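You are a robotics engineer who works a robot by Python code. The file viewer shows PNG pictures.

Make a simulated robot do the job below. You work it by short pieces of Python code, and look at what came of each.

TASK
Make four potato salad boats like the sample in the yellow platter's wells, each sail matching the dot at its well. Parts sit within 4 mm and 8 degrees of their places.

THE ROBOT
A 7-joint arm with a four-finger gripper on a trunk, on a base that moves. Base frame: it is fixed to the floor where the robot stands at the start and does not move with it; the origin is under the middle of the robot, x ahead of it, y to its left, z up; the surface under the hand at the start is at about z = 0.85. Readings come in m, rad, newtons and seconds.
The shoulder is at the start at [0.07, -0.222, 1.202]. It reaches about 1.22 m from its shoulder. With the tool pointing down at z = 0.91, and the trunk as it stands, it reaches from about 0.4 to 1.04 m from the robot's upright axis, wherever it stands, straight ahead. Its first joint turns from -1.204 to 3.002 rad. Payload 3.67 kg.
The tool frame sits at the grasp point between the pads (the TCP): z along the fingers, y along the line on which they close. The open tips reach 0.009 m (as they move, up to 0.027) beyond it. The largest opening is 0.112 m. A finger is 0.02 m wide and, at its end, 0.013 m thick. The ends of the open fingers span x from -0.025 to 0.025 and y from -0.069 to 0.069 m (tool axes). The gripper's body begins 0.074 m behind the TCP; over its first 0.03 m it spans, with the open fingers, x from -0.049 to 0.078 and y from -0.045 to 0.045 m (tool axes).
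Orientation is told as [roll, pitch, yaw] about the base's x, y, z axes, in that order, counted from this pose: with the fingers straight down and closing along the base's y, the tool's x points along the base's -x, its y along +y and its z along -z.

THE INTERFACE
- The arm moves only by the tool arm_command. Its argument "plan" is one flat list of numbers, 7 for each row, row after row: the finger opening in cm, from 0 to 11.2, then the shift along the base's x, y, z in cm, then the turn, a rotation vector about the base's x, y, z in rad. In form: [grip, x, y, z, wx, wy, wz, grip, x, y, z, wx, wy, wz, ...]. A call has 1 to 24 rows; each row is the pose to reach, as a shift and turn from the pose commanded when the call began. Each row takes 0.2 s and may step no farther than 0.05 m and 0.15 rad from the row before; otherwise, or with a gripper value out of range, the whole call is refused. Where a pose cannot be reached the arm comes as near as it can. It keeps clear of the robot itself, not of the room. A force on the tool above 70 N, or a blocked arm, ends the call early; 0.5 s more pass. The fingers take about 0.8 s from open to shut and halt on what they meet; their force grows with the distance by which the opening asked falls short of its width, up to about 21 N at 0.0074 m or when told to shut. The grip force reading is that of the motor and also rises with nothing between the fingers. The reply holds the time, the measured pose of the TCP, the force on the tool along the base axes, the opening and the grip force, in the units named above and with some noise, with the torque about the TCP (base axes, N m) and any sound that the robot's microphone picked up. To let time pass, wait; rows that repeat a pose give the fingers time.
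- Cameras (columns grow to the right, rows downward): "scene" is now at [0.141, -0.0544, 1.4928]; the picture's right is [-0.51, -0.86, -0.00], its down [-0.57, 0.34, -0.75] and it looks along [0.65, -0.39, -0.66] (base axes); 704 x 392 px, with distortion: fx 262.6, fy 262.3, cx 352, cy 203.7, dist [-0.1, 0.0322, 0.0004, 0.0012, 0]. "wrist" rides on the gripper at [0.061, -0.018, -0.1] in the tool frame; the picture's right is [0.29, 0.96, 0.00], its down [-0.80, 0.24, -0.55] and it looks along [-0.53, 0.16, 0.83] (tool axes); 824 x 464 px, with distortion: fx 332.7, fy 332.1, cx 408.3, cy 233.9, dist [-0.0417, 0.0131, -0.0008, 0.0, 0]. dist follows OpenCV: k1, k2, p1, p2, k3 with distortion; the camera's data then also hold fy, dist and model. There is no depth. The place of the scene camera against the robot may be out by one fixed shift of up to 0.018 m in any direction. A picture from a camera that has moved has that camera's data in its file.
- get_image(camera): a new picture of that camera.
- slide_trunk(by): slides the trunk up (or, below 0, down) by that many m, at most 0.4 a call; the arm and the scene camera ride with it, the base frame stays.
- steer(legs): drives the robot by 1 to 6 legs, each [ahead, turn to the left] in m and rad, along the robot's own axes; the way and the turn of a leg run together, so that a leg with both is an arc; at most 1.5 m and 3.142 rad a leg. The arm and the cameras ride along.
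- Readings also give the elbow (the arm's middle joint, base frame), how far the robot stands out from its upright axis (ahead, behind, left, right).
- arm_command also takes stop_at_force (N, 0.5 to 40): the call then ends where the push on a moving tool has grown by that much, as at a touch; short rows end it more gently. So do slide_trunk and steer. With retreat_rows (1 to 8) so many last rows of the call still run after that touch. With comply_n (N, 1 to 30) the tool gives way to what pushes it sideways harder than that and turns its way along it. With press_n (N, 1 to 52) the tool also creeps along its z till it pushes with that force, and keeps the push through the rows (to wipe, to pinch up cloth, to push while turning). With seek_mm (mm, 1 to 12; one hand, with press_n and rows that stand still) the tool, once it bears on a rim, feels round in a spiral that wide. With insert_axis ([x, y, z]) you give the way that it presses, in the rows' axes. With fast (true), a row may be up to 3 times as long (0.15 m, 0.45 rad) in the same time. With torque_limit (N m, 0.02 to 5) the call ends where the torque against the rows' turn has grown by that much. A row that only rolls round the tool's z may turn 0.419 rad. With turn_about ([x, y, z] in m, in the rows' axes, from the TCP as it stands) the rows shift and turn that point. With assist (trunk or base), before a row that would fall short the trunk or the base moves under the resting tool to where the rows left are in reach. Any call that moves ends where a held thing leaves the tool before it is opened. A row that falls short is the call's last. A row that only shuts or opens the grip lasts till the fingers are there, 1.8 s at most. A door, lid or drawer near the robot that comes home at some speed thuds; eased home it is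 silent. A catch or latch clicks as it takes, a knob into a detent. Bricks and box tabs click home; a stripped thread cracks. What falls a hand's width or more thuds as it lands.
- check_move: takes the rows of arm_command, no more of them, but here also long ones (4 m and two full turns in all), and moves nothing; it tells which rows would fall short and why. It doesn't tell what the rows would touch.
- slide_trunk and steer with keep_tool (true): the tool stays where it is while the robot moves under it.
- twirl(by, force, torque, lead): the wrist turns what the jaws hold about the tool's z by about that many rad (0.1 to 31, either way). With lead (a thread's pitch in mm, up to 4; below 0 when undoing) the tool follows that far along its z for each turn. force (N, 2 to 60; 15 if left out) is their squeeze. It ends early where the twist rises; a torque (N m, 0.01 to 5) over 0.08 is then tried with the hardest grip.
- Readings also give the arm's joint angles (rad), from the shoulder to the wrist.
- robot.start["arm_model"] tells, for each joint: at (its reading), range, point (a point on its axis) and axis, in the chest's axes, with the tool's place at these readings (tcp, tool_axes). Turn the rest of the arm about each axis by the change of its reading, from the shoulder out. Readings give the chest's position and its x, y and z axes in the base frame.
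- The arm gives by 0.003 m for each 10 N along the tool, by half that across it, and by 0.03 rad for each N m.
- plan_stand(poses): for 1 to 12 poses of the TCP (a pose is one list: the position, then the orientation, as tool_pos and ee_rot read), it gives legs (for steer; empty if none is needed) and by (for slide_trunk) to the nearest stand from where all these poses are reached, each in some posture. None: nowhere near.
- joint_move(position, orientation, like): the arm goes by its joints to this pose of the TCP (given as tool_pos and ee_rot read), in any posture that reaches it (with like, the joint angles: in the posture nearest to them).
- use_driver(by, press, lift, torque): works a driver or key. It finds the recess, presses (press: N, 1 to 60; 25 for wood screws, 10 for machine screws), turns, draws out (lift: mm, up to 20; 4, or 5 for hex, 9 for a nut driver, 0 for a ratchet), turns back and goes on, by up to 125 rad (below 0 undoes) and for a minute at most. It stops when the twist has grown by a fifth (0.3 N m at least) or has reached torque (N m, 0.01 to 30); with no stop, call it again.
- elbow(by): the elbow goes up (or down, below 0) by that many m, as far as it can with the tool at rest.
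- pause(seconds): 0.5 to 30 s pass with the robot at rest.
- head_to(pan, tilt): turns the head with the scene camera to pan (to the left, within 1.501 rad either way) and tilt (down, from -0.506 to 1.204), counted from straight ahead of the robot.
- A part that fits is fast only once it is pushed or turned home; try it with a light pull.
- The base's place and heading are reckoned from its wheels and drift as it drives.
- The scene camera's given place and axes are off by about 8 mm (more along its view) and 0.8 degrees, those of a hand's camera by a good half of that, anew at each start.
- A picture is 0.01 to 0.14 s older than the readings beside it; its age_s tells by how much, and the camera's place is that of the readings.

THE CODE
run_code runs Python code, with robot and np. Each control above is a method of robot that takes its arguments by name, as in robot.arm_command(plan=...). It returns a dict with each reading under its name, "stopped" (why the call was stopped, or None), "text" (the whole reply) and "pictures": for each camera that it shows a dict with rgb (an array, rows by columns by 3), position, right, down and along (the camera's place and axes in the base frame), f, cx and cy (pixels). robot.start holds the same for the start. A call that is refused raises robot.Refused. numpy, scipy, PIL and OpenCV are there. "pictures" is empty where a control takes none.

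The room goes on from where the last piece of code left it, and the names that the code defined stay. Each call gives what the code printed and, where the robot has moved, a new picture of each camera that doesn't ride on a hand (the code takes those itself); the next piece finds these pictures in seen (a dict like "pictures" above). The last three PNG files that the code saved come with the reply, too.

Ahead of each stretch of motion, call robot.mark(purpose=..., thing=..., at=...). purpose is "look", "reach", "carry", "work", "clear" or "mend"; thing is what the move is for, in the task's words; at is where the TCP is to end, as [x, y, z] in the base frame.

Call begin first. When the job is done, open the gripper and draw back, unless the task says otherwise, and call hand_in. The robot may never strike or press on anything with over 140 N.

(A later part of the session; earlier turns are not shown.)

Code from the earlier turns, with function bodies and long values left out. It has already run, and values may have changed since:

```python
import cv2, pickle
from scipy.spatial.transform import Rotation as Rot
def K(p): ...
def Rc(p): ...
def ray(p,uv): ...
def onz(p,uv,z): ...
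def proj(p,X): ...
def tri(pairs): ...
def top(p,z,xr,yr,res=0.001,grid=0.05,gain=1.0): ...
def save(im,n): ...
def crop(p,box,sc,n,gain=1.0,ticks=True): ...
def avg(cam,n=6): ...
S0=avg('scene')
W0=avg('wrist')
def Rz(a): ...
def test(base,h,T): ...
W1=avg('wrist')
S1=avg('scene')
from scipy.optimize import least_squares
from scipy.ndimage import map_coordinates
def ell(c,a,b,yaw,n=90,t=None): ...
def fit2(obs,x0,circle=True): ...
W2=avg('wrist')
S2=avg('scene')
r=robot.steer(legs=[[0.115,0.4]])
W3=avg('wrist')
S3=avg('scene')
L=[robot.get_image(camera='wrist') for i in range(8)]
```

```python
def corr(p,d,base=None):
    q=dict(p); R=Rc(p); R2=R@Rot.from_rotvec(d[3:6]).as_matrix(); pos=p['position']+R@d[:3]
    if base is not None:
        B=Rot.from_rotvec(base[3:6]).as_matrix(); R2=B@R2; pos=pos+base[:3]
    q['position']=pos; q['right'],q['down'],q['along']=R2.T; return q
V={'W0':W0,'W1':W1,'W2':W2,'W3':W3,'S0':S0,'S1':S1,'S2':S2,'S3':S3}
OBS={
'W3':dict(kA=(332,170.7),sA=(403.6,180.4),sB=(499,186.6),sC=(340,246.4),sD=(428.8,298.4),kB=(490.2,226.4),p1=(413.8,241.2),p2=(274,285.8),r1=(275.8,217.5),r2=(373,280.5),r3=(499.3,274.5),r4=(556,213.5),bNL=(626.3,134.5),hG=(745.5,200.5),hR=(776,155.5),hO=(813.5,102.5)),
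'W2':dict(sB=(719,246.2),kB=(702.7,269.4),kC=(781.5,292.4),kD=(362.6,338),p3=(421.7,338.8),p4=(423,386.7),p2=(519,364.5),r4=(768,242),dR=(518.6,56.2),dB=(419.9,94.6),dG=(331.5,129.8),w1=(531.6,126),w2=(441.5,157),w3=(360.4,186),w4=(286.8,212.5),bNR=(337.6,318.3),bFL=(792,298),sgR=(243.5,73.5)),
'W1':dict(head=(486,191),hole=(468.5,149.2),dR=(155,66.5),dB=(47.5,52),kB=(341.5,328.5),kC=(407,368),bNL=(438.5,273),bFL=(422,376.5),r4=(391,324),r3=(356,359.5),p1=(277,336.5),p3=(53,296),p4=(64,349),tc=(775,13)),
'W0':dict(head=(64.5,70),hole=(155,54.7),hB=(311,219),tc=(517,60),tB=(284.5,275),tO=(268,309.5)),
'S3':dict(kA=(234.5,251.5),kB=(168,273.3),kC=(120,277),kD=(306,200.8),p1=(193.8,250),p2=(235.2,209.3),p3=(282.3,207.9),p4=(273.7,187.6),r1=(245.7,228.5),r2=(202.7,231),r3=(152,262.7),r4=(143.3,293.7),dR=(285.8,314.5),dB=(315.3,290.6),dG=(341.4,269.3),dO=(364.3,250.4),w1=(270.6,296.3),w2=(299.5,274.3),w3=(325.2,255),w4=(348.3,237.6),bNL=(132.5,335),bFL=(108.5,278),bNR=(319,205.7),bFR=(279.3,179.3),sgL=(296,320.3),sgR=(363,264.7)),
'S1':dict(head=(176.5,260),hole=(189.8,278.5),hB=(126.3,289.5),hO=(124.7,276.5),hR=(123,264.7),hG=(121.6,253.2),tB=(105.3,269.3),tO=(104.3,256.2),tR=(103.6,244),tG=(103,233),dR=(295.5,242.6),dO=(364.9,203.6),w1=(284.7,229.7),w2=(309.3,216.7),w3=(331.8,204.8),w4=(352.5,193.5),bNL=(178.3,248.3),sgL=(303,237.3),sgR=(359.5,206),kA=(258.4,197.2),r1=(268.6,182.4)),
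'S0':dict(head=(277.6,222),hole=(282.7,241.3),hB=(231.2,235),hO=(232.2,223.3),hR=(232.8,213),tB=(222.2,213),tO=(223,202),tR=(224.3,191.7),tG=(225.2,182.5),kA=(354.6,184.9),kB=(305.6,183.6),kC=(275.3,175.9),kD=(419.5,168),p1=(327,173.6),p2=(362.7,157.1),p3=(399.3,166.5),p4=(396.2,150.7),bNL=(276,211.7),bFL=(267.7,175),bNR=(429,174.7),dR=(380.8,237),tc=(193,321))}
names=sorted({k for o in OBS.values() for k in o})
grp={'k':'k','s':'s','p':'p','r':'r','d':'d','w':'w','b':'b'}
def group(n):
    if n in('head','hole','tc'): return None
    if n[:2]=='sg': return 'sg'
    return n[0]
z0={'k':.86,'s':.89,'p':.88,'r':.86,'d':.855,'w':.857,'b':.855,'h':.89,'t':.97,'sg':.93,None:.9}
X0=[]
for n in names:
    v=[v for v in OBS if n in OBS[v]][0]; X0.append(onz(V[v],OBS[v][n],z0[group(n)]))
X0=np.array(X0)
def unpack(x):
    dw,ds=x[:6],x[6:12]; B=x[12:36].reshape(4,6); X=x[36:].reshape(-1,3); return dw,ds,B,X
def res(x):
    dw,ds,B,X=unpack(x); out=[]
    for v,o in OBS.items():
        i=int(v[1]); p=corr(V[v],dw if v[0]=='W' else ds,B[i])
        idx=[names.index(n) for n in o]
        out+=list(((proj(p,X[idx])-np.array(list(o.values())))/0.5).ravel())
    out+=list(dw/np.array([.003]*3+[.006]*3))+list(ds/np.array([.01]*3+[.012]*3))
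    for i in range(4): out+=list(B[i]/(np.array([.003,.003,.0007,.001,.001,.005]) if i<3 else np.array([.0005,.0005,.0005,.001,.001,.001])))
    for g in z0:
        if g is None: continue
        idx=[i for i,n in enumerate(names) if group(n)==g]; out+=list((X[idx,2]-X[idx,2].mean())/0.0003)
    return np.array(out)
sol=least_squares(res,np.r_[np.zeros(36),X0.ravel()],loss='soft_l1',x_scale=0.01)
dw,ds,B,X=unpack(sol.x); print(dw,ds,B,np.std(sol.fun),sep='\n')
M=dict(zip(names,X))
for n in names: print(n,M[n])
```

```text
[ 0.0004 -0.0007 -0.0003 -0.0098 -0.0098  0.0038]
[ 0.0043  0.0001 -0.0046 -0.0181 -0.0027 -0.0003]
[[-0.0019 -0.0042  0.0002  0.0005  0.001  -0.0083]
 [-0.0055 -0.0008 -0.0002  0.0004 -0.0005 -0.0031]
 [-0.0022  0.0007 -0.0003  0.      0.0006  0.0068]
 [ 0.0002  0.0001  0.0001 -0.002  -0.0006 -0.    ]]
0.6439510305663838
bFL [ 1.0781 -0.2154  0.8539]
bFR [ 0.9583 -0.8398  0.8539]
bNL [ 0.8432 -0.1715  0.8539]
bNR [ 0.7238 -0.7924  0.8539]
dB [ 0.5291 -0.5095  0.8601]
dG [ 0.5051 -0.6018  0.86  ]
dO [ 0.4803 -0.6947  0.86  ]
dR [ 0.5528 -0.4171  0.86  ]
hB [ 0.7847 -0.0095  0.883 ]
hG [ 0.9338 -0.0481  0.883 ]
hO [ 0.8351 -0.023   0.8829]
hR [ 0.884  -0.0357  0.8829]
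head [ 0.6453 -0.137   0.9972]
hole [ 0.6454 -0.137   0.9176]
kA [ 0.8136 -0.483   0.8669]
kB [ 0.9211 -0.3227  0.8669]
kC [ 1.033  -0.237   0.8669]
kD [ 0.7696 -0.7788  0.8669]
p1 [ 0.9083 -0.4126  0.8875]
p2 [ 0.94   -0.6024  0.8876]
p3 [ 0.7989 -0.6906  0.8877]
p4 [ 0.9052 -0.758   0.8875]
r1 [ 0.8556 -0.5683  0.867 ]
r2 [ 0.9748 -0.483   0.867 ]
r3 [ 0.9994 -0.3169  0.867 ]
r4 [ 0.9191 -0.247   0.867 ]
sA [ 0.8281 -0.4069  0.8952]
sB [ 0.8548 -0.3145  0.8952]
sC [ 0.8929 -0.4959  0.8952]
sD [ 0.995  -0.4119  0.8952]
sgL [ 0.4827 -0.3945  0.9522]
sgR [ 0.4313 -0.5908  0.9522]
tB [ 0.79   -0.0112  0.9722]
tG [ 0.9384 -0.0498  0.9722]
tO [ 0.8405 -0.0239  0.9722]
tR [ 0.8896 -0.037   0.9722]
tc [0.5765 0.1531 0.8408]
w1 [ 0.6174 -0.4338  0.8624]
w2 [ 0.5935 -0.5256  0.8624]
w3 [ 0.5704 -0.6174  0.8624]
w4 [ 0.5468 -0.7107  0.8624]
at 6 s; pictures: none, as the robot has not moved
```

```python
from scipy.ndimage import gaussian_filter
DW=dw.copy(); DS=ds.copy()
def C(p): return corr(p,DW if p['f']>300 else DS)
CT=np.array([0.061,-0.018,-0.1]); RT=np.array([[0.2890,0.9573,0],[-0.7967,0.2405,-0.5544],[-0.5308,0.1602,0.8322]]).T
u_,_,vt_=np.linalg.svd(RT); RT=u_@vt_
def toolcam(p):
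    q=dict(p); q['position']=CT.copy(); q['right'],q['down'],q['along']=RT.T; return corr(q,DW)
def ony(p,uv,y):
    d=ray(p,uv); t=(y-p['position'][1])/d[:,1]; return (p['position']+d*t[:,None]).squeeze()
tc=toolcam(W3)
print(ony(tc,[(256,111),(254,167),(252.5,192),(251,237),(163,161)],-0.056))
print(ony(tc,[(581,202.5),(550.5,245),(539,264.5),(515.5,298.5),(667,291),(620,338),(597,362),(557,394)],0.056))
def edges(p,P,rng,chan=None,sign=0,sig=0.7,thr=3):
    # P: closed 3D curve; returns edge pixels, normals, ok
    uv=proj(p,P); t=np.roll(uv,-1,0)-np.roll(uv,1,0); t/=np.linalg.norm(t,axis=1,keepdims=True)+1e-9
    n=np.c_[t[:,1],-t[:,0]]; 
    if np.sum((uv-uv.mean(0))*n)<0: n=-n
    s=np.arange(-rng-1,rng+1.01,0.25); xy=uv[:,None]+n[:,None]*s[None,:,None]
    im=p['rgb'].astype(float)
    if chan is not None: im=(im@np.array(chan,float))[...,None]
    pr=np.stack([map_coordinates(gaussian_filter(im[...,c],sig),[xy[...,1],xy[...,0]],order=1,mode='nearest') for c in range(im.shape[2])],-1)
    g=(pr[:,4:]-pr[:,:-4]); ss=s[2:-2]
    g=np.linalg.norm(g,axis=2) if sign==0 else sign*g[...,0]
    gw=g*np.exp(-0.5*(ss/(rng*1.2))**2)
    k=gw.argmax(1); off=np.zeros(len(P)); 
    for i in range(len(P)):
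        j=k[i]
        while 0<j<len(ss)-1 and max(g[i,j-1],g[i,j+1])>g[i,j]: j+=1 if g[i,j+1]>g[i,j-1] else -1
        a,b=max(j-3,0),min(j+4,len(ss)); w=np.clip(g[i,a:b]-0.6*g[i,j],0,None)+1e-9; off[i]=(w*ss[a:b]).sum()/w.sum(); k[i]=j
    ok=(g[np.arange(len(P)),k]>thr)&(k>0)&(k<len(ss)-1)&(uv[:,0]>2)&(uv[:,0]<im.shape[1]-3)&(uv[:,1]>2)&(uv[:,1]<im.shape[0]-3)
    e=uv+n*off[:,None]
    if 'mask' in p:
        ii=np.clip(e.round().astype(int),0,[im.shape[1]-1,im.shape[0]-1]); ok&=~p['mask'][ii[:,1],ii[:,0]]
    return e,n,ok
def efit(ps_,model,x0,rngs=(6,3,2),prior=None,verbose=False):
    # model(x,p)-> list of (curve, chan, sign, selector or None)
    if isinstance(ps_,dict): ps_=[ps_]
    x=np.array(x0,float)
    for rg in rngs:
        D=[]
        for p in ps_:
            d=[]
            for (P,ch,sg,sel) in model(x,p):
                e,n,ok=edges(p,P,rg,ch,sg)
                if sel is not None: ok&=sel
                d.append((e,n,ok))
            D.append(d)
        def f(y):
            o=[]
            for p,d in zip(ps_,D):
                for (P,*_),(e,n,ok) in zip(model(y,p),d): o.append(((proj(p,P)-e)*n).sum(1)[ok])
            if prior is not None: o.append((y-np.array(x0))/np.array(prior))
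            return np.concatenate(o)
        s=least_squares(f,x,loss='cauchy',f_scale=max(0.4,rg/5),x_scale=0.001); x=s.x
    return x,(len(s.fun),round(float(np.median(np.abs(s.fun))),2)),D
def overlay(p,curves,n=None,sc=None,pad=25,gain=1.4,D=None,size=700,box=None):
    uvs=[np.atleast_2d(proj(p,c)) for c in curves]; a=np.vstack(uvs); H,Wd=p['rgb'].shape[:2]
    x0,y0=np.maximum(a.min(0)-pad,0).astype(int); x1,y1=np.minimum(a.max(0)+pad,[Wd,H]).astype(int)
    if box is not None: x0,y0,x1,y1=box
    sc=sc or size/max(x1-x0,y1-y0)
    c=crop(p,(x0,y0,x1,y1),sc,None,gain)
    for uv in uvs:
        for q in uv: cv2.circle(c,tuple(int(round(v)) for v in (q-[x0,y0]+.5)*sc-.5),1,(255,0,0),-1)
    if D:
        for e,nn,ok in D:
            for q in e[ok]: cv2.circle(c,tuple(int(round(v)) for v in (q-[x0,y0]+.5)*sc-.5),1,(0,255,255),-1)
    if n: save(c,n)
    return c
def tile(ims,n,cols=2):
    h=max(i.shape[0] for i in ims); w=max(i.shape[1] for i in ims); rows=-(-len(ims)//cols)
    o=np.zeros((h*rows,w*cols,3),np.uint8)
    for k,i in enumerate(ims): o[k//cols*h:k//cols*h+i.shape[0],k%cols*w:k%cols*w+i.shape[1]]=i
    save(o,n)
def hullm(x,p): # x,y,yaw,a,b,rc
    return [(ell([x[0],x[1],ZP],x[3],x[4],x[2]),None,0,None),(ell([x[0],x[1],ZP],x[5],x[5],0,60),[.5,.5,0],1,None)]
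ZP=0.8875
W3c=corr(W3,DW,B[3]); W2c=corr(W2,DW,B[2]); ims=[]; PY={}
for nme,p,y0 in (('p1',W3c,1.33),('p2',W3c,1.5),('p3',W2c,1.4),('p4',W2c,1.9)):
    x,q,D=efit(p,hullm,[*M[nme][:2],y0,0.0475,0.029,0.021],(5,3,3,2)); print(nme,x,q); PY[nme]=x
    ims.append(overlay(p,[c[0] for c in hullm(x,p)],D=D[0],pad=12))
tile(ims,'a.png')
```

```text
[[ 0.0242 -0.056   0.0041]
 [ 0.0051 -0.056   0.0042]
 [-0.0043 -0.056   0.0036]
 [-0.0243 -0.056   0.0034]
 [ 0.0266 -0.056  -0.0417]]
[[ 0.0248  0.056   0.003 ]
 [ 0.0043  0.056   0.0044]
 [-0.0053  0.056   0.0036]
 [-0.0258  0.056   0.0041]
 [ 0.0266  0.056  -0.0434]
 [ 0.0087  0.056  -0.0433]
 [-0.0019  0.056  -0.0436]
 [-0.0222  0.056  -0.0419]]
p1 [ 0.9093 -0.4133  1.4542  0.0465  0.0288  0.0212] (150, 0.23)
p2 [ 0.9412 -0.6038  1.5576  0.0473  0.0289  0.0213] (148, 0.21)
p3 [ 0.8017 -0.6913  1.244   0.0481  0.0293  0.0211] (150, 0.12)
p4 [ 0.906  -0.7591  1.7046  0.0468  0.0289  0.0211] (148, 0.11)
at 6 s; pictures: a.png
```

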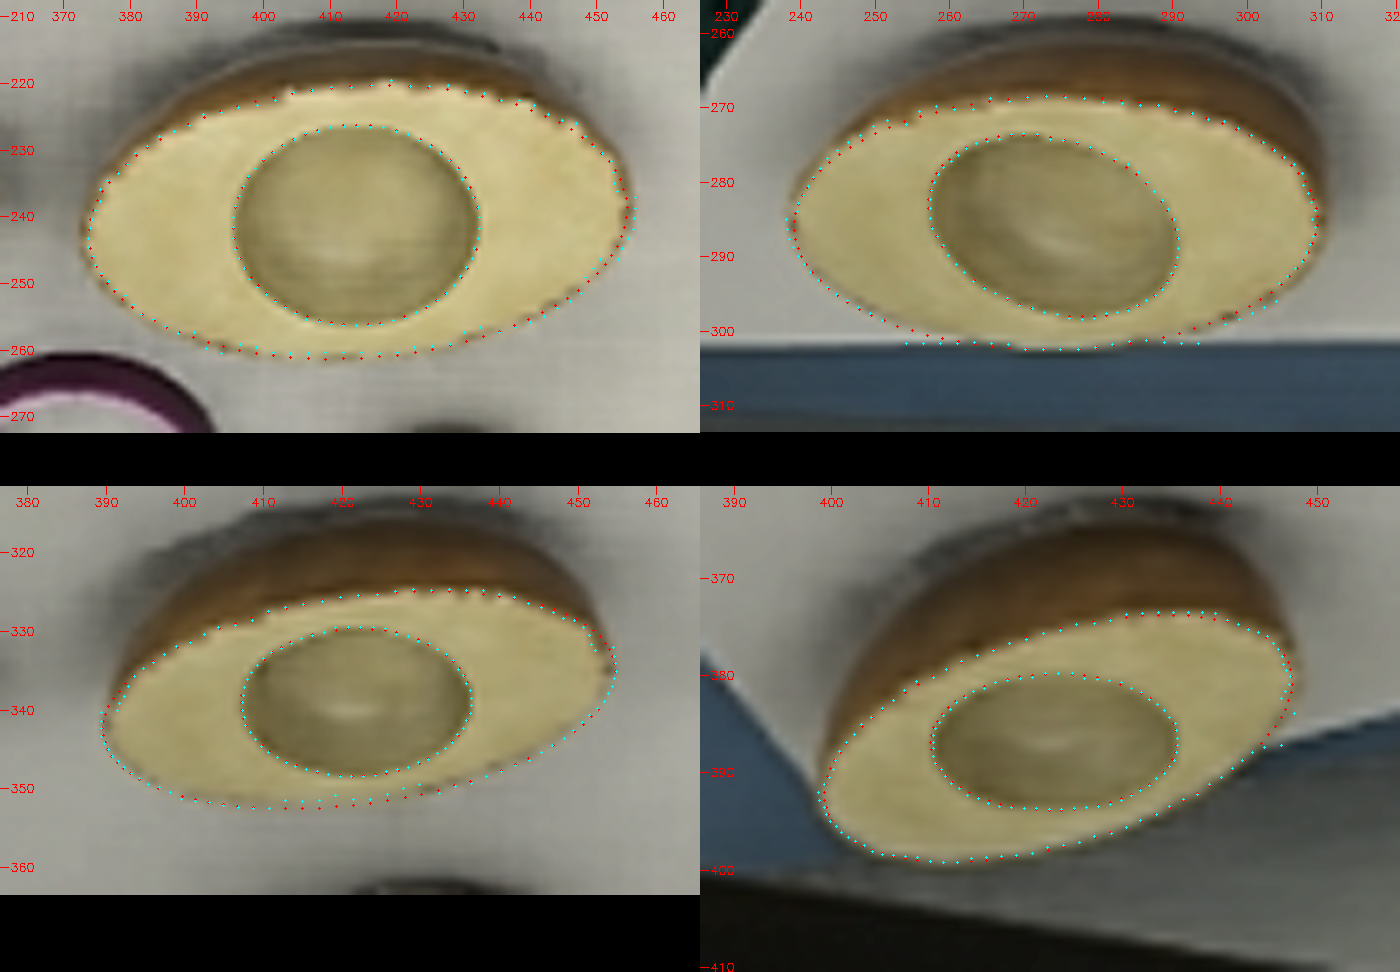

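```python
F0=np.diag([-1.,1,-1])
class St: pass
st=St(); st.p=np.array([0.7522,-0.3828,1.099]); st.R=Rz(-0.502); st.g=11.2; st.log=[]
def yawof(R): return np.arctan2(R[1,0],R[0,0])
def rounded(pts,rad):
    pts=[np.array(p,float) for p in pts]; out=[pts[0]]; marks=[0]
    for i in range(1,len(pts)-1):
        a,b,c=pts[i-1:i+2]; la,lc=np.linalg.norm(a-b),np.linalg.norm(c-b)
        ra=min(rad,la*(0.7 if i==1 else .5)); rc=min(rad,lc*(0.7 if i==len(pts)-2 else .5))
        A=b+(a-b)/la*ra; Cc=b+(c-b)/lc*rc
        for t in np.linspace(0,1,11): out.append((1-t)**2*A+2*t*(1-t)*b+t*t*Cc)
    out.append(pts[-1]); return np.array(out)
def mkrows(wps,R=None,g=None,v=0.042,w=0.14,rad=0.06,tw=(0,1),gw=(0,1),hold=0,ease=2.0):
    P=rounded([st.p]+list(wps),rad); s=np.r_[0,np.cumsum(np.linalg.norm(np.diff(P,axis=0),axis=1))]; Ln=max(s[-1],1e-9)
    if R is None: R=st.R
    elif np.ndim(R)==0: R=Rz(R)
    rv=Rot.from_matrix(R@st.R.T).as_rotvec(); g1=st.g if g is None else g
    for n in range(1,60):
        k=np.arange(n)+.5; sp=np.minimum(1,np.minimum(k,n-k)/ease); f=np.r_[0,np.cumsum(sp)]/sp.sum()
        pos=np.stack([np.interp(f*Ln,s,P[:,i]) for i in range(3)],1)
        fr=np.clip((f-tw[0])/(tw[1]-tw[0]),0,1); fg=np.clip((f-gw[0])/(gw[1]-gw[0]),0,1)
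        if np.diff(f).max()*Ln<=v and np.diff(fr).max()*np.linalg.norm(rv)<=w: break
    rows=np.c_[st.g+(g1-st.g)*fg,(pos-st.p)*100,fr[:,None]*rv][1:]
    if hold: rows=np.vstack([rows]+[rows[-1]]*hold)
    return rows
def send(rows,quiet=False,**kw):
    rows=np.array(rows,float); r=robot.arm_command(plan=[float(v) for v in rows.ravel()],**kw)
    if r['stopped']:
        st.p=np.array(r['tool_pos']); st.R=Rot.from_rotvec(rows[-1,4:]).as_matrix()@st.R if np.abs(rows[-1,4:]).max()<0.02 else Rot.from_euler('xyz',r['ee_rot']).as_matrix()
    else:
        st.p=st.p+rows[-1,1:4]/100; st.R=Rot.from_rotvec(rows[-1,4:]).as_matrix()@st.R
    st.g=rows[-1,0]; st.r=r; st.log.append((st.p.copy(),st.R.copy(),{k:v for k,v in r.items() if k!='pictures'}))
    if not quiet: print('t',r['time_s'],'n',len(rows),'cmd',st.p,round(yawof(st.R),3),'got',r['tool_pos'],r['ee_rot'],'F',r['contact_force'],'w',r['grip_width'],r['finger_force'],'STOP:'+str(r['stopped']) if r['stopped'] else '',[l for l in r['text'].split('\n') if 'sound' in l.lower() or 'short' in l.lower()])
    return r
def go(wps,R=None,g=None,kw={},**k): return send(mkrows(wps,R,g,**k),**kw)
PICS=[]
def toolof(p):
    Rt=Rc(p)@RT.T; return p['position']-Rt@CT,Rt
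def snap(tag=''):
    p=robot.get_image(camera='wrist')['pictures']['wrist']; p=dict(p); p['tag']=tag; p['r']={k:v for k,v in st.r.items() if k!='pictures'}; p['cmd']=(st.p.copy(),st.R.copy()); PICS.append(p)
    t,Rt=toolof(p); print('pic',len(PICS)-1,tag,'tool from cam',t,Rot.from_matrix(Rt@F0).as_euler('xyz')); return p
x=PY['p1']; tgt=[x[0],x[1],ZP+0.065]
robot.mark(purpose='reach',thing='potato half',at=[x[0],x[1],ZP+0.005])
r=go([[x[0]-0.01,x[1],1.02],tgt],x[2]-np.pi,7.2,rad=0.08); print(r['text'])
p=snap('p1 hover'); crop(p,(0,0,824,464),1.8,'a.png',1.3);
```

```text
t 8.6 n 11 cmd [ 0.9093 -0.4133  0.9525] -1.687 got [0.9125, -0.4115, 0.951] [-0.003, -0.002, -1.69] F [0.8, -0.3, -0.3] w 0.0724 0.2  []
time_s: 8.6
tool_pos: [0.9125, -0.4115, 0.951]
ee_rot: [-0.003, -0.002, -1.69]
contact_force: [0.8, -0.3, -0.3]
torque: [0.03, -0.01, -0.01]
grip_width: 0.0724
finger_force: 0.2
joint angles: [2.257, -0.265, 0.372, 1.473, -0.187, -0.773, 1.761]
elbow: [0.5527, -0.4288, 1.4915]
joints allow a turn about the tool's z of: [0.349, -5.236]
trunk travel left (down, up): [-0.65, 0.19]
robot x, y, heading: [0.1675, -0.1364, -0.505]
stands out: [0.854, 0.28, 0.3, 0.304]
chest position: [0.169, -0.1355, 1.2036]
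chest axes: [[0.8773, -0.4799, -0.0001], [0.4799, 0.8773, 0.0], [0.0001, 0.0, 1.0]]
head pan, tilt: [-0.538, 0.717]
pic 0 p1 hover tool from cam [ 0.9116 -0.411   0.9513] [-0.0017 -0.0025 -1.6912]
at 9 s; pictures: scene, a.png
```

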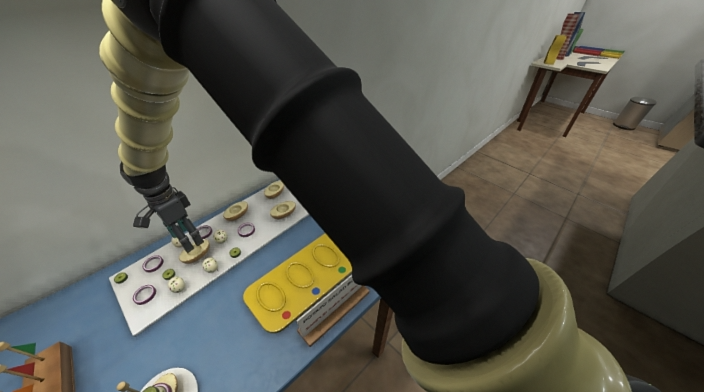

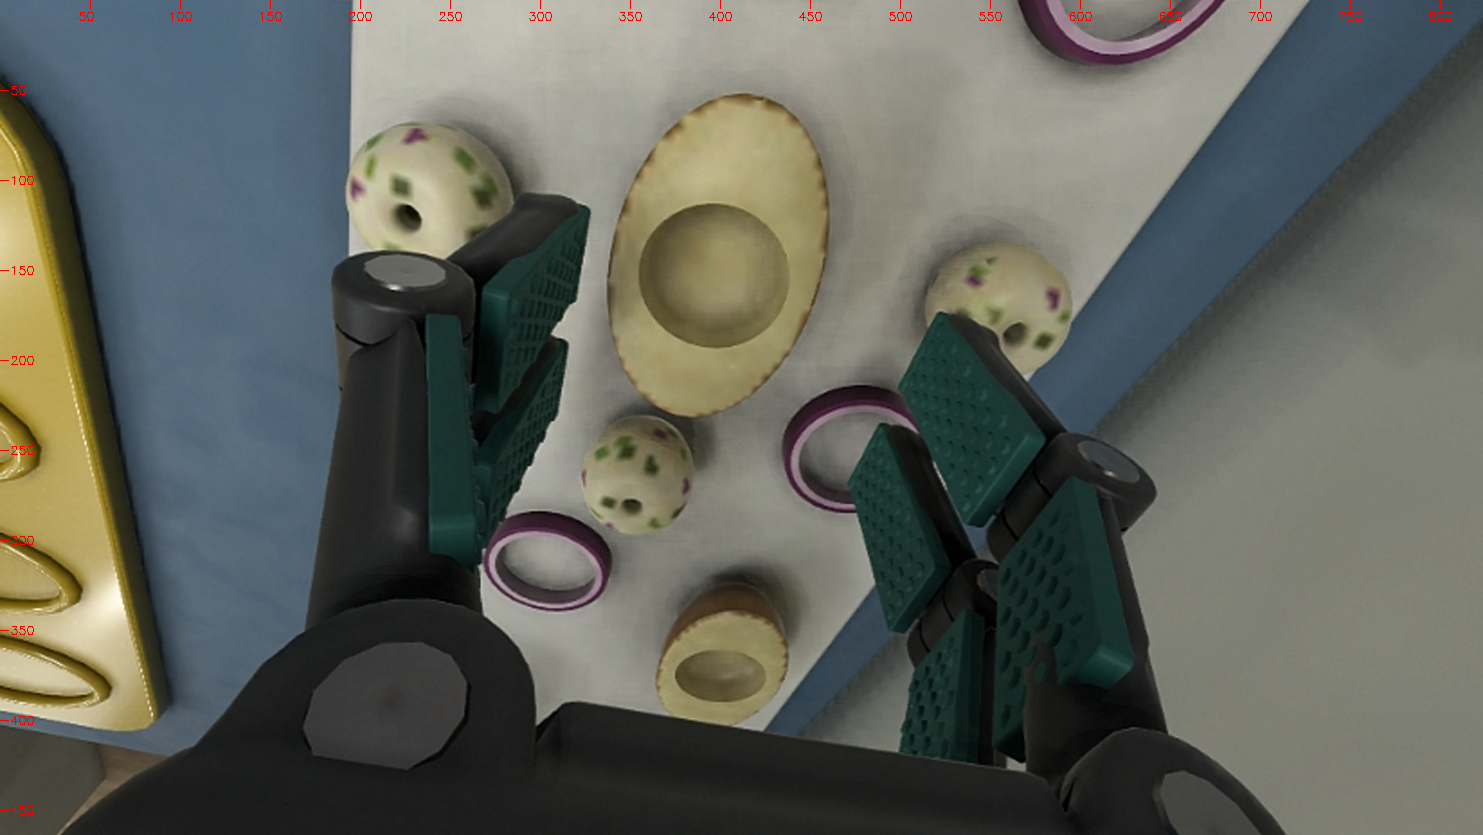

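```python
def ringm(x,p): return [(ell(x[:3],x[3],x[3],0,70),[0,1,0],-1,None)]
def pickm(x,p): return [(ell(x[:3],x[3],x[3],0,50),[0.3,.7,0],-1,None)]
def holem(x,p): return [(ell(x[:3],x[3],x[3],0,24),[.4,.4,.2],1,None)]
def cupm(x,p): return [(ell(x[:3],x[3],x[3],0,60),[.5,.5,0],1,None)]
MOD={'r':(ringm,0.0250,(3,2,1.5)),'k':(pickm,0.0150,(3,2,1.5)),'s':(holem,0.0030,(2.5,1.5,1.5)),'p':(cupm,0.0212,(5,3,2))}
def meas(p,kind,c,first=None,rad=None):
    m,r0,rg=MOD[kind]
    if rad: r0=rad
    if first: rg=(first,)+tuple(rg)
    x,q,D=efit(p,m,[*c,r0],rg,prior=[1,1,1e-6,0.001]); return x,q,D,m
def measall(p,d,n='a.png',cols=4):
    out={}; ims=[]
    for k,uv in d.items():
        c=onz(p,uv,M[k][2]) if uv is not None else M[k]
        x,q,D,m=meas(p,k[0],c); out[k]=proj(p,x[:3]); print(k,x,q)
        ims.append(overlay(p,[m(x,p)[0][0]],D=D[0],pad=8,size=350))
    tile(ims,n,cols); return out
o3=measall(W3c,{k:OBS['W3'][k] for k in 'kA kB sA sB sC sD p1 p2 r1 r2 r3 r4'.split()})
pc=C(p)
o0=measall(pc,dict(p1=(397,153),p2=(400,375),r1=(303,316),r2=(476,254),sA=(225.5,120),sC=(351,281),sD=(564,185)),'b.png')
crop(p,(240,90,560,360),4.5,'c.png',1.8);
```

```text
kA [ 0.8133 -0.4827  0.8669  0.0145] (54, 0.1)
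kB [ 0.9203 -0.3229  0.8669  0.0143] (54, 0.06)
sA [ 0.8284 -0.4068  0.8952  0.003 ] (28, 0.12)
sB [ 0.8553 -0.3142  0.8952  0.0031] (28, 0.04)
sC [ 0.8931 -0.4956  0.8952  0.0031] (28, 0.05)
sD [ 0.9955 -0.412   0.8952  0.0031] (28, 0.09)
p1 [ 0.9095 -0.4135  0.8875  0.0213] (64, 0.06)
p2 [ 0.9412 -0.6036  0.8876  0.0213] (64, 0.11)
r1 [ 0.8565 -0.5681  0.867   0.0251] (74, 0.07)
r2 [ 0.9751 -0.4834  0.867   0.0251] (74, 0.09)
r3 [ 0.9998 -0.3173  0.867   0.025 ] (74, 0.07)
r4 [ 0.9198 -0.2477  0.867   0.025 ] (65, 0.06)
p1 [ 0.9043 -0.4105  0.8875  0.0215] (64, 0.07)
p2 [ 0.9352 -0.6033  0.8876  0.0216] (64, 0.07)
r1 [ 0.8488 -0.5677  0.867   0.0256] (74, 0.08)
r2 [ 0.9698 -0.4815  0.867   0.0255] (54, 0.07)
sA [ 0.823  -0.4035  0.8952  0.0035] (28, 0.18)
sC [ 0.8876 -0.494   0.8952  0.0034] (28, 0.16)
sD [ 0.9918 -0.4088  0.8952  0.0034] (28, 0.23)
at 9 s; pictures: a.png, b.png, c.png
```

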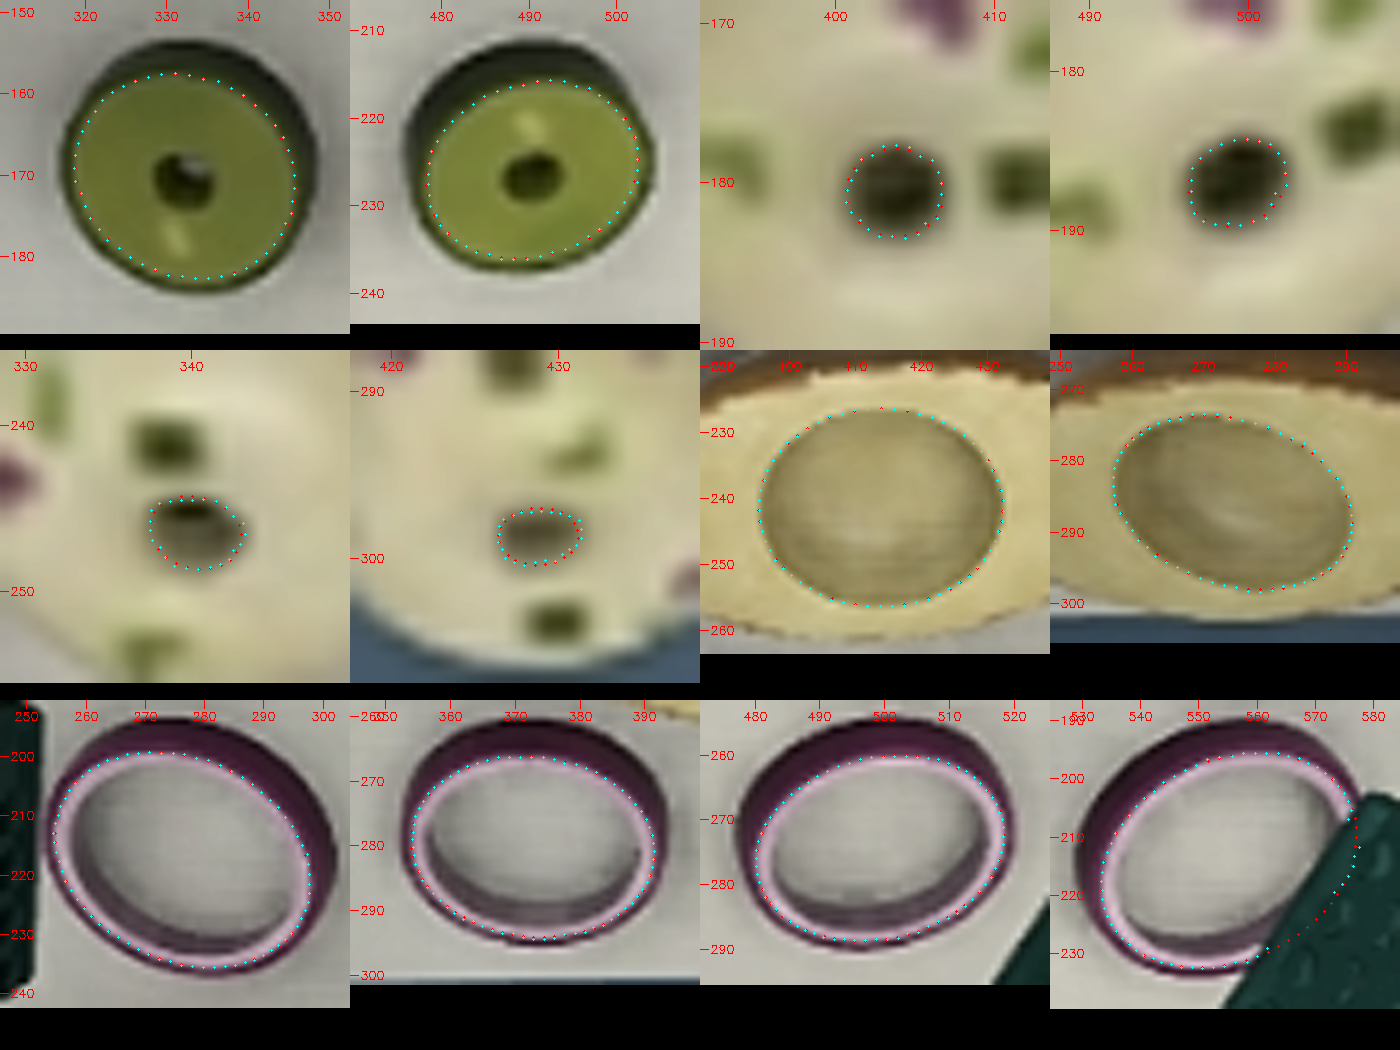

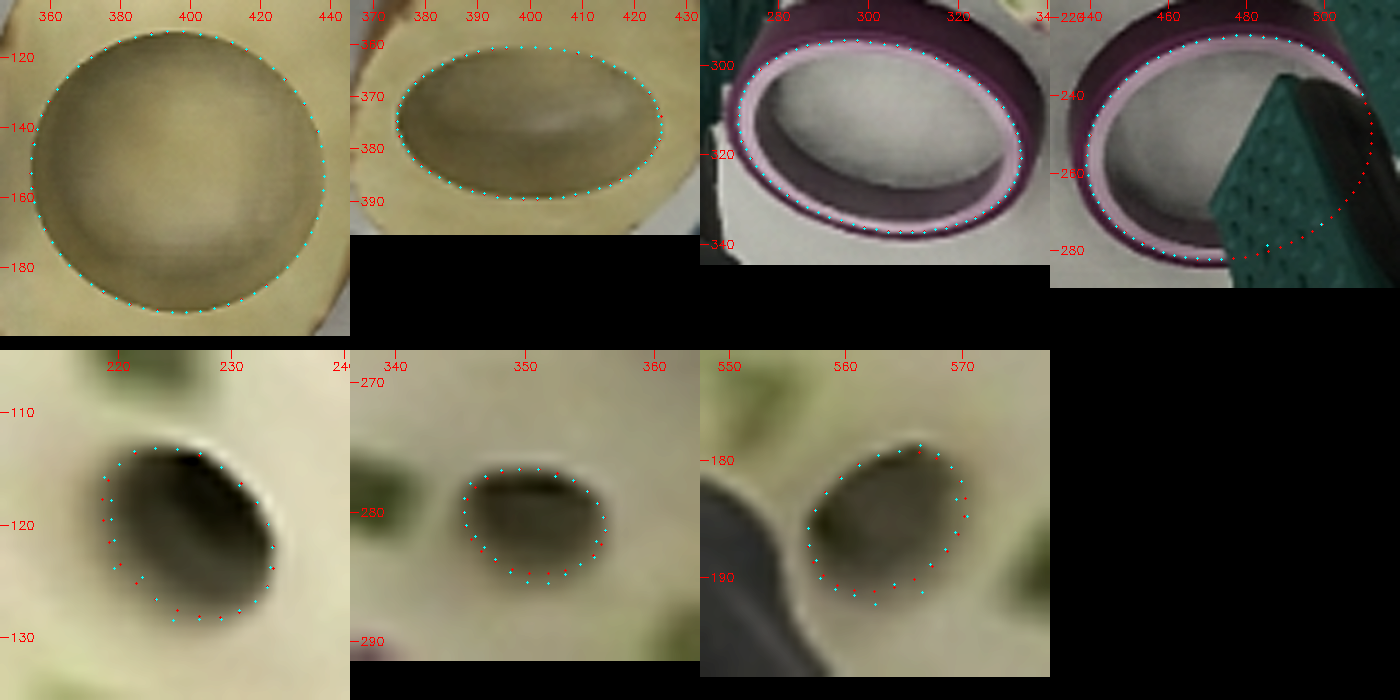

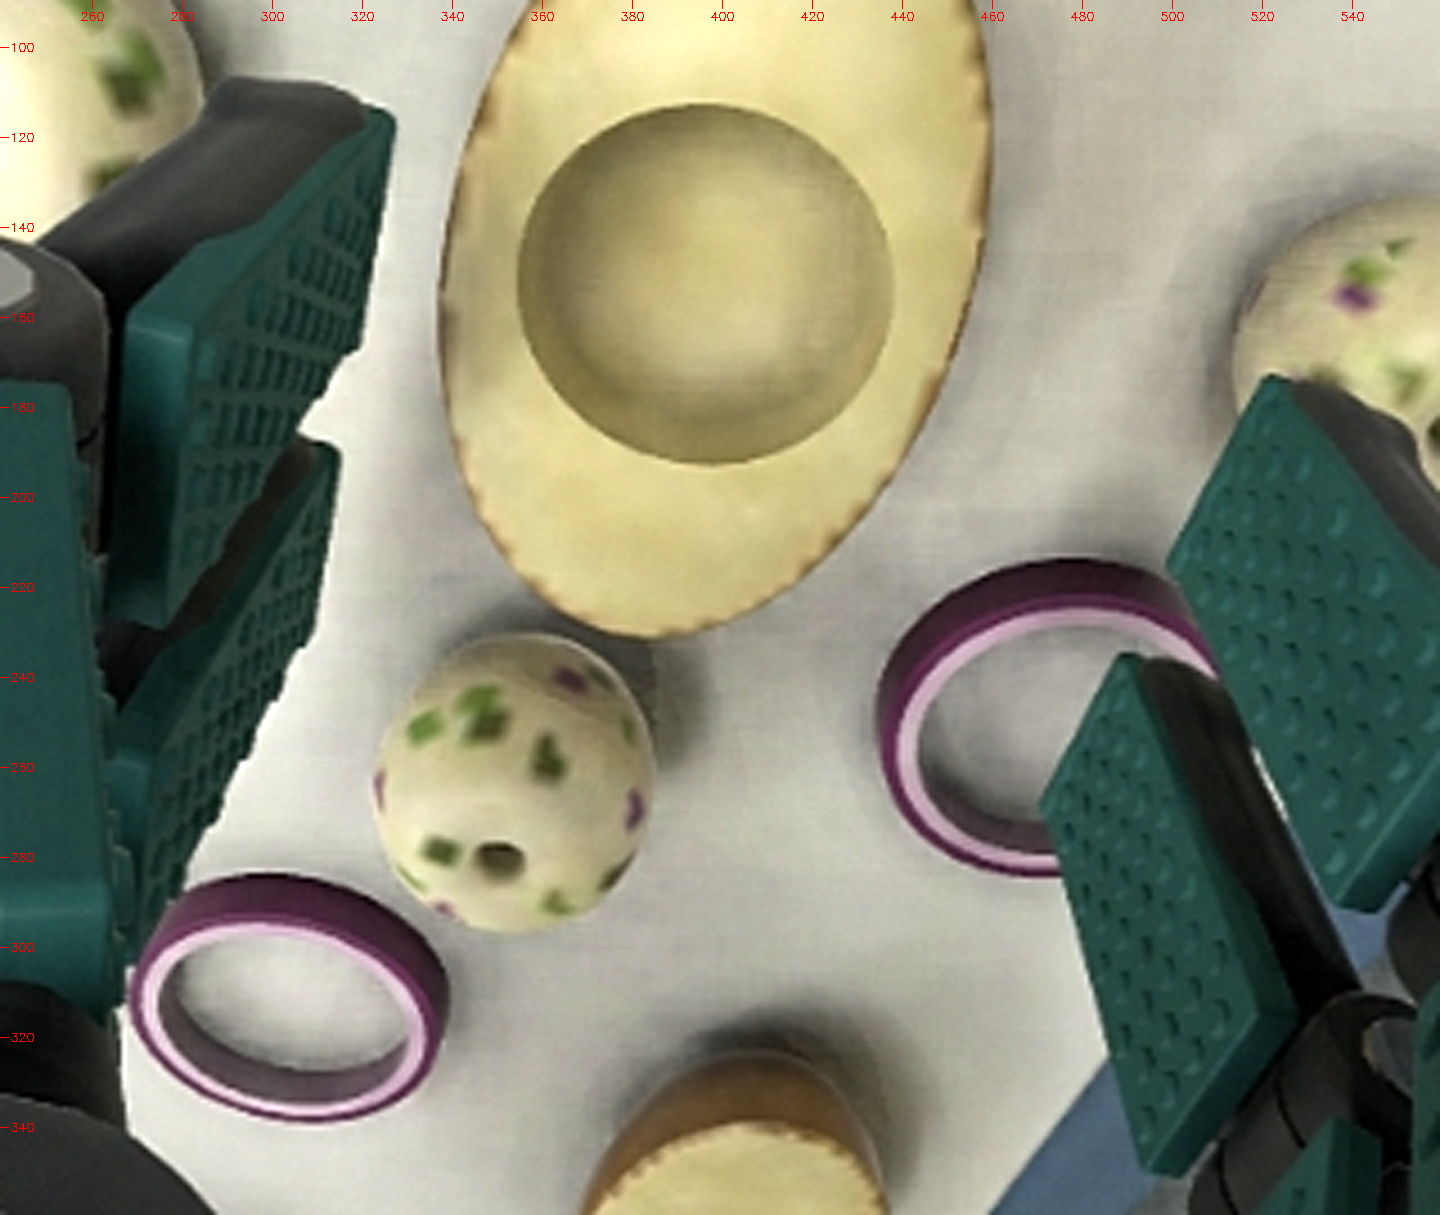

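```python
OBS['W3'].update({k:tuple(v) for k,v in o3.items()})
V['P0']=PICS[0]; OBS['P0']={k:tuple(v) for k,v in o0.items()}
FING=[(0.1122,[(256,111),(254,167),(252.5,192),(251,237)],[(581,202.5),(550.5,245),(539,264.5),(515.5,298.5)]),
      (0.0724,[(327.5,116),(319.7,167),(315,191),(309,232)],[(521,173.5),(499,215),(488.5,235),(470.5,268)])]
def BA(show=True):
    global DW,DS,M,BV,ZT,ZG
    names=sorted({k for o in OBS.values() for k in o}); keys=sorted({v if v[0]=='P' else v[1] for v in OBS})
    X0=[]
    for n in names:
        if n in M: X0.append(M[n])
        else:
            v=[v for v in OBS if n in OBS[v]][0]; X0.append(onz(C(V[v]),OBS[v][n],ZG.get(group(n),0.89)))
    nb=len(keys); nf=len(FING)
    def un(x): return x[:6],x[6:12],x[12:12+6*nb].reshape(nb,6),x[12+6*nb:15+6*nb+nf],x[15+6*nb+nf:].reshape(-1,3)
    def f(x):
        dw,ds,B,fz,X=un(x); out=[]
        for v,o in OBS.items():
            p=corr(V[v],ds if v[0]=='S' else dw,B[keys.index(v if v[0]=='P' else v[1])])
            sg=np.array([0.8 if n[0]=='s' else 0.25 if (v[0]=='P' or v=='W3') and n[0] in 'prkw' else 0.6 for n in o])
            out+=list(((proj(p,X[[names.index(n) for n in o]])-np.array(list(o.values())))/sg[:,None]).ravel())
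        q=dict(V['W3']); q['position']=CT.copy(); q['right'],q['down'],q['along']=RT.T; q=corr(q,dw)
        for i,(w,l,r_) in enumerate(FING):
            xs=[fz[0],fz[1],-fz[1],-fz[0]]
            P=[[a,-w/2-fz[2],fz[3+i]] for a in xs]+[[a,w/2+fz[2],fz[3+i]] for a in xs]
            out+=list(((proj(q,P)-np.array(l+r_))/1.2).ravel())
        out+=[(fz[0]-0.025)/0.001,(fz[1]-0.005)/0.001,(fz[2]-0.0005)/0.001,(fz[3]-0.008)/0.003]
        out+=list(dw/np.array([.004]*3+[.008]*3))+list(ds/np.array([.01]*3+[.012]*3))
        for i,k in enumerate(keys): out+=list(B[i]/(np.array([.004,.004,.0007,.001,.001,.006]) if k in '012' else np.array([.0005,.0005,.0005,.001,.001,.001])))
        for g in {group(n) for n in names}:
            if g is None: continue
            idx=[i for i,n in enumerate(names) if group(n)==g]; out+=list((X[idx,2]-X[idx,2].mean())/0.0003)
        return np.array(out)
    x0=np.r_[DW,DS,np.zeros(6*nb),0.025,0.005,0,[0.01]*nf,np.array(X0).ravel()]
    s=least_squares(f,x0,loss='soft_l1',x_scale=0.01,max_nfev=40)
    DW,DS,B,fz,X=un(s.x); M.update(dict(zip(names,X))); BV=dict(zip(keys,B)); ZT=fz
    ZG={g:np.mean([M[n][2] for n in names if group(n)==g]) for g in {group(n) for n in names} if g}
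    cov=np.linalg.inv(s.jac.T@s.jac); sd=np.sqrt(np.diag(cov))
    print('DW',DW,'+-',sd[:6]); print('DS',DS,'rms',np.std(s.fun)); print('fing',fz,[f_[0] for f_ in FING]); print({k:round(float(v),4) for k,v in ZG.items()})
    if show:
        for k in keys: print(k,BV[k])
ZG={}
BA()
for n in sorted(M): print(n,M[n])
```

```text
DW [-0.0002 -0.0024 -0.0001 -0.009  -0.0043  0.0002] +- [0.0004 0.0015 0.0023 0.0025 0.0023 0.0021]
DS [ 0.0016  0.0006  0.0058 -0.0189 -0.0077 -0.0028] rms 0.6100285446609616
fing [0.0252 0.0052 0.0011 0.0069 0.0198] [0.1122, 0.0724]
{'t': 0.9765, 'b': 0.8599, 's': 0.898, 'w': 0.8674, 'p': 0.8914, 'r': 0.8721, 'h': 0.8896, 'k': 0.8724, 'sg': 0.9554, 'd': 0.8651}
0 [-0.0021 -0.0104  0.0004  0.0006  0.0007 -0.0075]
1 [-0.0038 -0.0028  0.0002  0.0004 -0.0005 -0.003 ]
2 [ 0.0023  0.0034 -0.0011 -0.0001  0.0007  0.0064]
3 [-0.0002  0.0023  0.0001 -0.0008 -0.0003 -0.0001]
P0 [ 0.0002 -0.0009 -0.     -0.0001 -0.0001  0.0005]
bFL [ 1.0678 -0.2133  0.8599]
bFR [ 0.9519 -0.8241  0.8599]
bNL [ 0.8373 -0.1712  0.8599]
bNR [ 0.7226 -0.7793  0.8599]
dB [ 0.5315 -0.5047  0.8652]
dG [ 0.5083 -0.5951  0.8651]
dO [ 0.4843 -0.6858  0.8651]
dR [ 0.5541 -0.414   0.8651]
hB [ 0.7781 -0.0132  0.8896]
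hG [ 0.925  -0.0503  0.8896]
hO [ 0.8282 -0.0261  0.8895]
hR [ 0.8762 -0.0384  0.8895]
head [ 0.6434 -0.1391  1.0003]
hole [ 0.6433 -0.1389  0.9225]
kA [ 0.8096 -0.4764  0.8724]
kB [ 0.9138 -0.3193  0.8724]
kC [ 1.0241 -0.2346  0.8724]
kD [ 0.7675 -0.7661  0.8724]
p1 [ 0.9044 -0.4081  0.8913]
p2 [ 0.9356 -0.5943  0.8916]
p3 [ 0.797  -0.6807  0.8915]
p4 [ 0.9016 -0.7461  0.8914]
r1 [ 0.852  -0.5596  0.8722]
r2 [ 0.9682 -0.4762  0.872 ]
r3 [ 0.9919 -0.3132  0.872 ]
r4 [ 0.9133 -0.2452  0.8721]
sA [ 0.8252 -0.4022  0.898 ]
sB [ 0.8513 -0.3109  0.898 ]
sC [ 0.8888 -0.4897  0.898 ]
sD [ 0.9898 -0.4063  0.898 ]
sgL [ 0.4852 -0.3923  0.9554]
sgR [ 0.436  -0.5849  0.9554]
tB [ 0.7835 -0.015   0.9765]
tG [ 0.9296 -0.0521  0.9765]
tO [ 0.8328 -0.0271  0.9765]
tR [ 0.8817 -0.0398  0.9765]
tc [0.5739 0.144  0.8493]
w1 [ 0.6175 -0.4299  0.8674]
w2 [ 0.5945 -0.52    0.8674]
w3 [ 0.5723 -0.61    0.8674]
w4 [ 0.5497 -0.7013  0.8674]
at 9 s; pictures: none, as the robot has not moved
```

```python
ZP=ZG['p']
def wrap(a,per=np.pi): return (a+per/2)%per-per/2
def tp(p):
    t,Rt=toolof(p); return t,Rt@F0
def hullfit(p,c,yaw,z=None,n=None,first=6):
    def m(x,p): return [(ell([x[0],x[1],x[6]],x[3],x[4],x[2]),None,0,None),(ell([x[0],x[1],x[6]],x[5],x[5],0,60),[.5,.5,0],1,None)]
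    x,q,D=efit(p,m,[c[0],c[1],yaw,0.0468,0.0286,0.0210,z or ZP],(first,4,3,2),prior=[1,1,1,.002,.002,.002,1e-6])
    print('hull',x,q)
    return x,overlay(p,[c_[0] for c_ in m(x,p)],n,D=D[0],pad=15)
def aim(p,target):
    # commanded position that brings the measured tool to target
    t,_=tp(p); return p['cmd'][0]+np.array(target)-t
x,_=hullfit(C(PICS[0]),M['p1'],1.454)
t,Rt=tp(PICS[0]); dy=wrap(x[2]-yawof(Rt)); print(dy)
g=aim(PICS[0],[x[0],x[1],ZP+0.009])
go([[g[0],g[1],g[2]+0.03],g],yawof(st.R)+dy,v=0.018,tw=(0,.5),rad=0.01)
r=send([[5.3,0,0,0,0,0,0]])
p=snap('p1 held'); crop(p,(0,0,824,464),1.8,'a.png',1.3);
```

```text
hull [ 0.9041 -0.4071  1.4942  0.0465  0.0289  0.0208  0.8914] (155, 0.16)
0.04375877397238348
t 10.3 n 5 cmd [ 0.9019 -0.4095  0.9016] -1.644 got [0.9054, -0.4085, 0.9097] [0.033, 0.005, -1.643] F [3.8, -1.0, 17.0] w 0.0749 5.9  []
t 11.3 n 1 cmd [ 0.9019 -0.4095  0.9016] -1.644 got [0.9018, -0.4076, 0.9017] [0.0, 0.004, -1.644] F [0.1, -0.5, 0.3] w 0.0537 0.0  []
pic 1 p1 held tool from cam [ 0.904  -0.4076  0.9013] [-0.0003  0.0053 -1.6445]
at 11 s; pictures: scene, a.png
```

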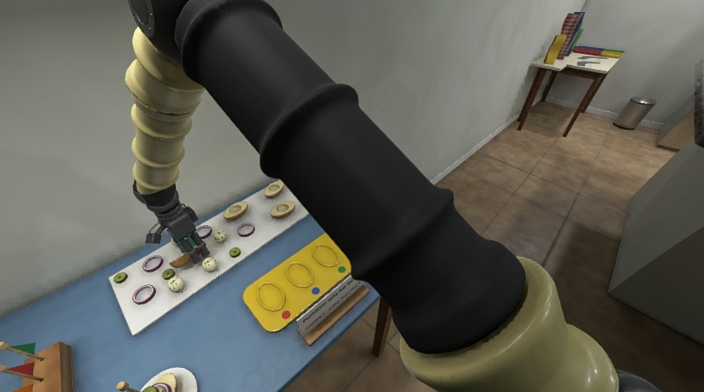

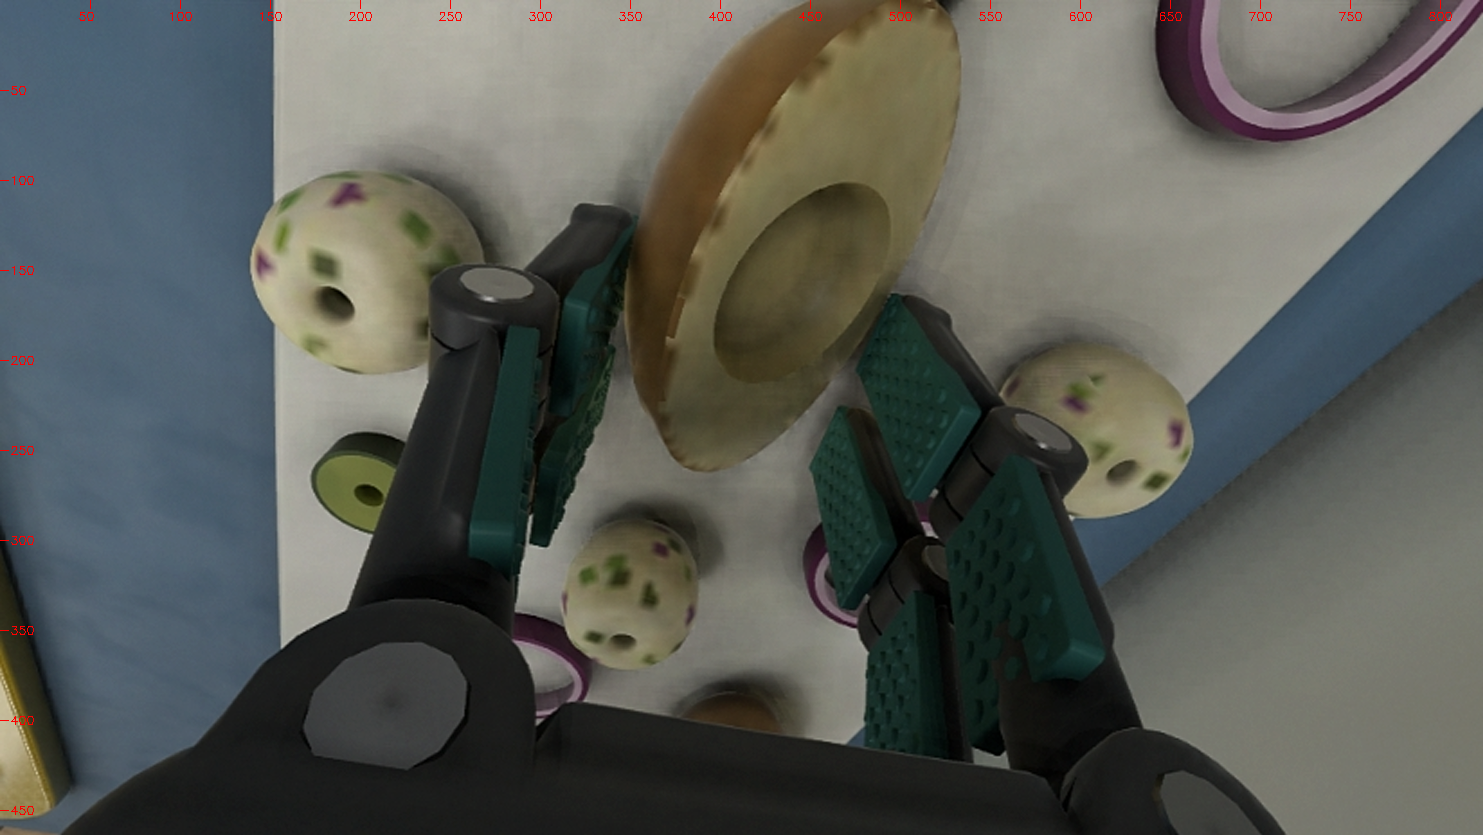

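```python
for l in st.log[-2:]: print(l[2]['text'],'\n')
p=snap('p1 again'); crop(p,(0,0,824,464),1.8,'a.png',1.3)
s=robot.get_image(camera='scene')['pictures']['scene']; crop(s,(120,180,270,310),8,'b.png',1.2);
```

```text
time_s: 10.3
tool_pos: [0.9054, -0.4085, 0.9097]
ee_rot: [0.033, 0.005, -1.643]
contact_force: [3.8, -1.0, 17.0]
torque: [0.14, -0.76, -0.05]
grip_width: 0.0749
finger_force: 5.9
joint angles: [2.204, -0.241, 0.396, 1.504, -0.284, -0.679, 1.785]
elbow: [0.5605, -0.4474, 1.4716]
joints allow a turn about the tool's z of: [0.524, -5.236]
trunk travel left (down, up): [-0.65, 0.19]
robot x, y, heading: [0.1675, -0.1364, -0.505]
stands out: [0.842, 0.28, 0.3, 0.303]
chest position: [0.1677, -0.1364, 1.2015]
chest axes: [[0.8773, -0.4799, 0.0007], [0.4799, 0.8773, 0.0003], [-0.0008, 0.0001, 1.0]]
head pan, tilt: [-0.538, 0.717] 

time_s: 11.3
tool_pos: [0.9018, -0.4076, 0.9017]
ee_rot: [0.0, 0.004, -1.644]
contact_force: [0.1, -0.5, 0.3]
mean force: [2.51, -0.59, 9.79]
torque: [0.02, 0.01, -0.01]
grip_width: 0.0537
finger_force: 0.0
joint angles: [2.189, -0.244, 0.394, 1.491, -0.281, -0.709, 1.784]
elbow: [0.5666, -0.4468, 1.4618]
joints allow a turn about the tool's z of: [0.524, -5.236]
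trunk travel left (down, up): [-0.65, 0.19]
robot x, y, heading: [0.1675, -0.1364, -0.505]
stands out: [0.846, 0.28, 0.3, 0.303]
chest position: [0.1681, -0.1365, 1.2014]
chest axes: [[0.8773, -0.48, 0.0004], [0.48, 0.8773, 0.0002], [-0.0004, 0.0, 1.0]]
head pan, tilt: [-0.538, 0.717] 

pic 2 p1 again tool from cam [ 0.904  -0.4076  0.9013] [-0.0003  0.0053 -1.6445]
at 11 s; pictures: a.png, b.png
```

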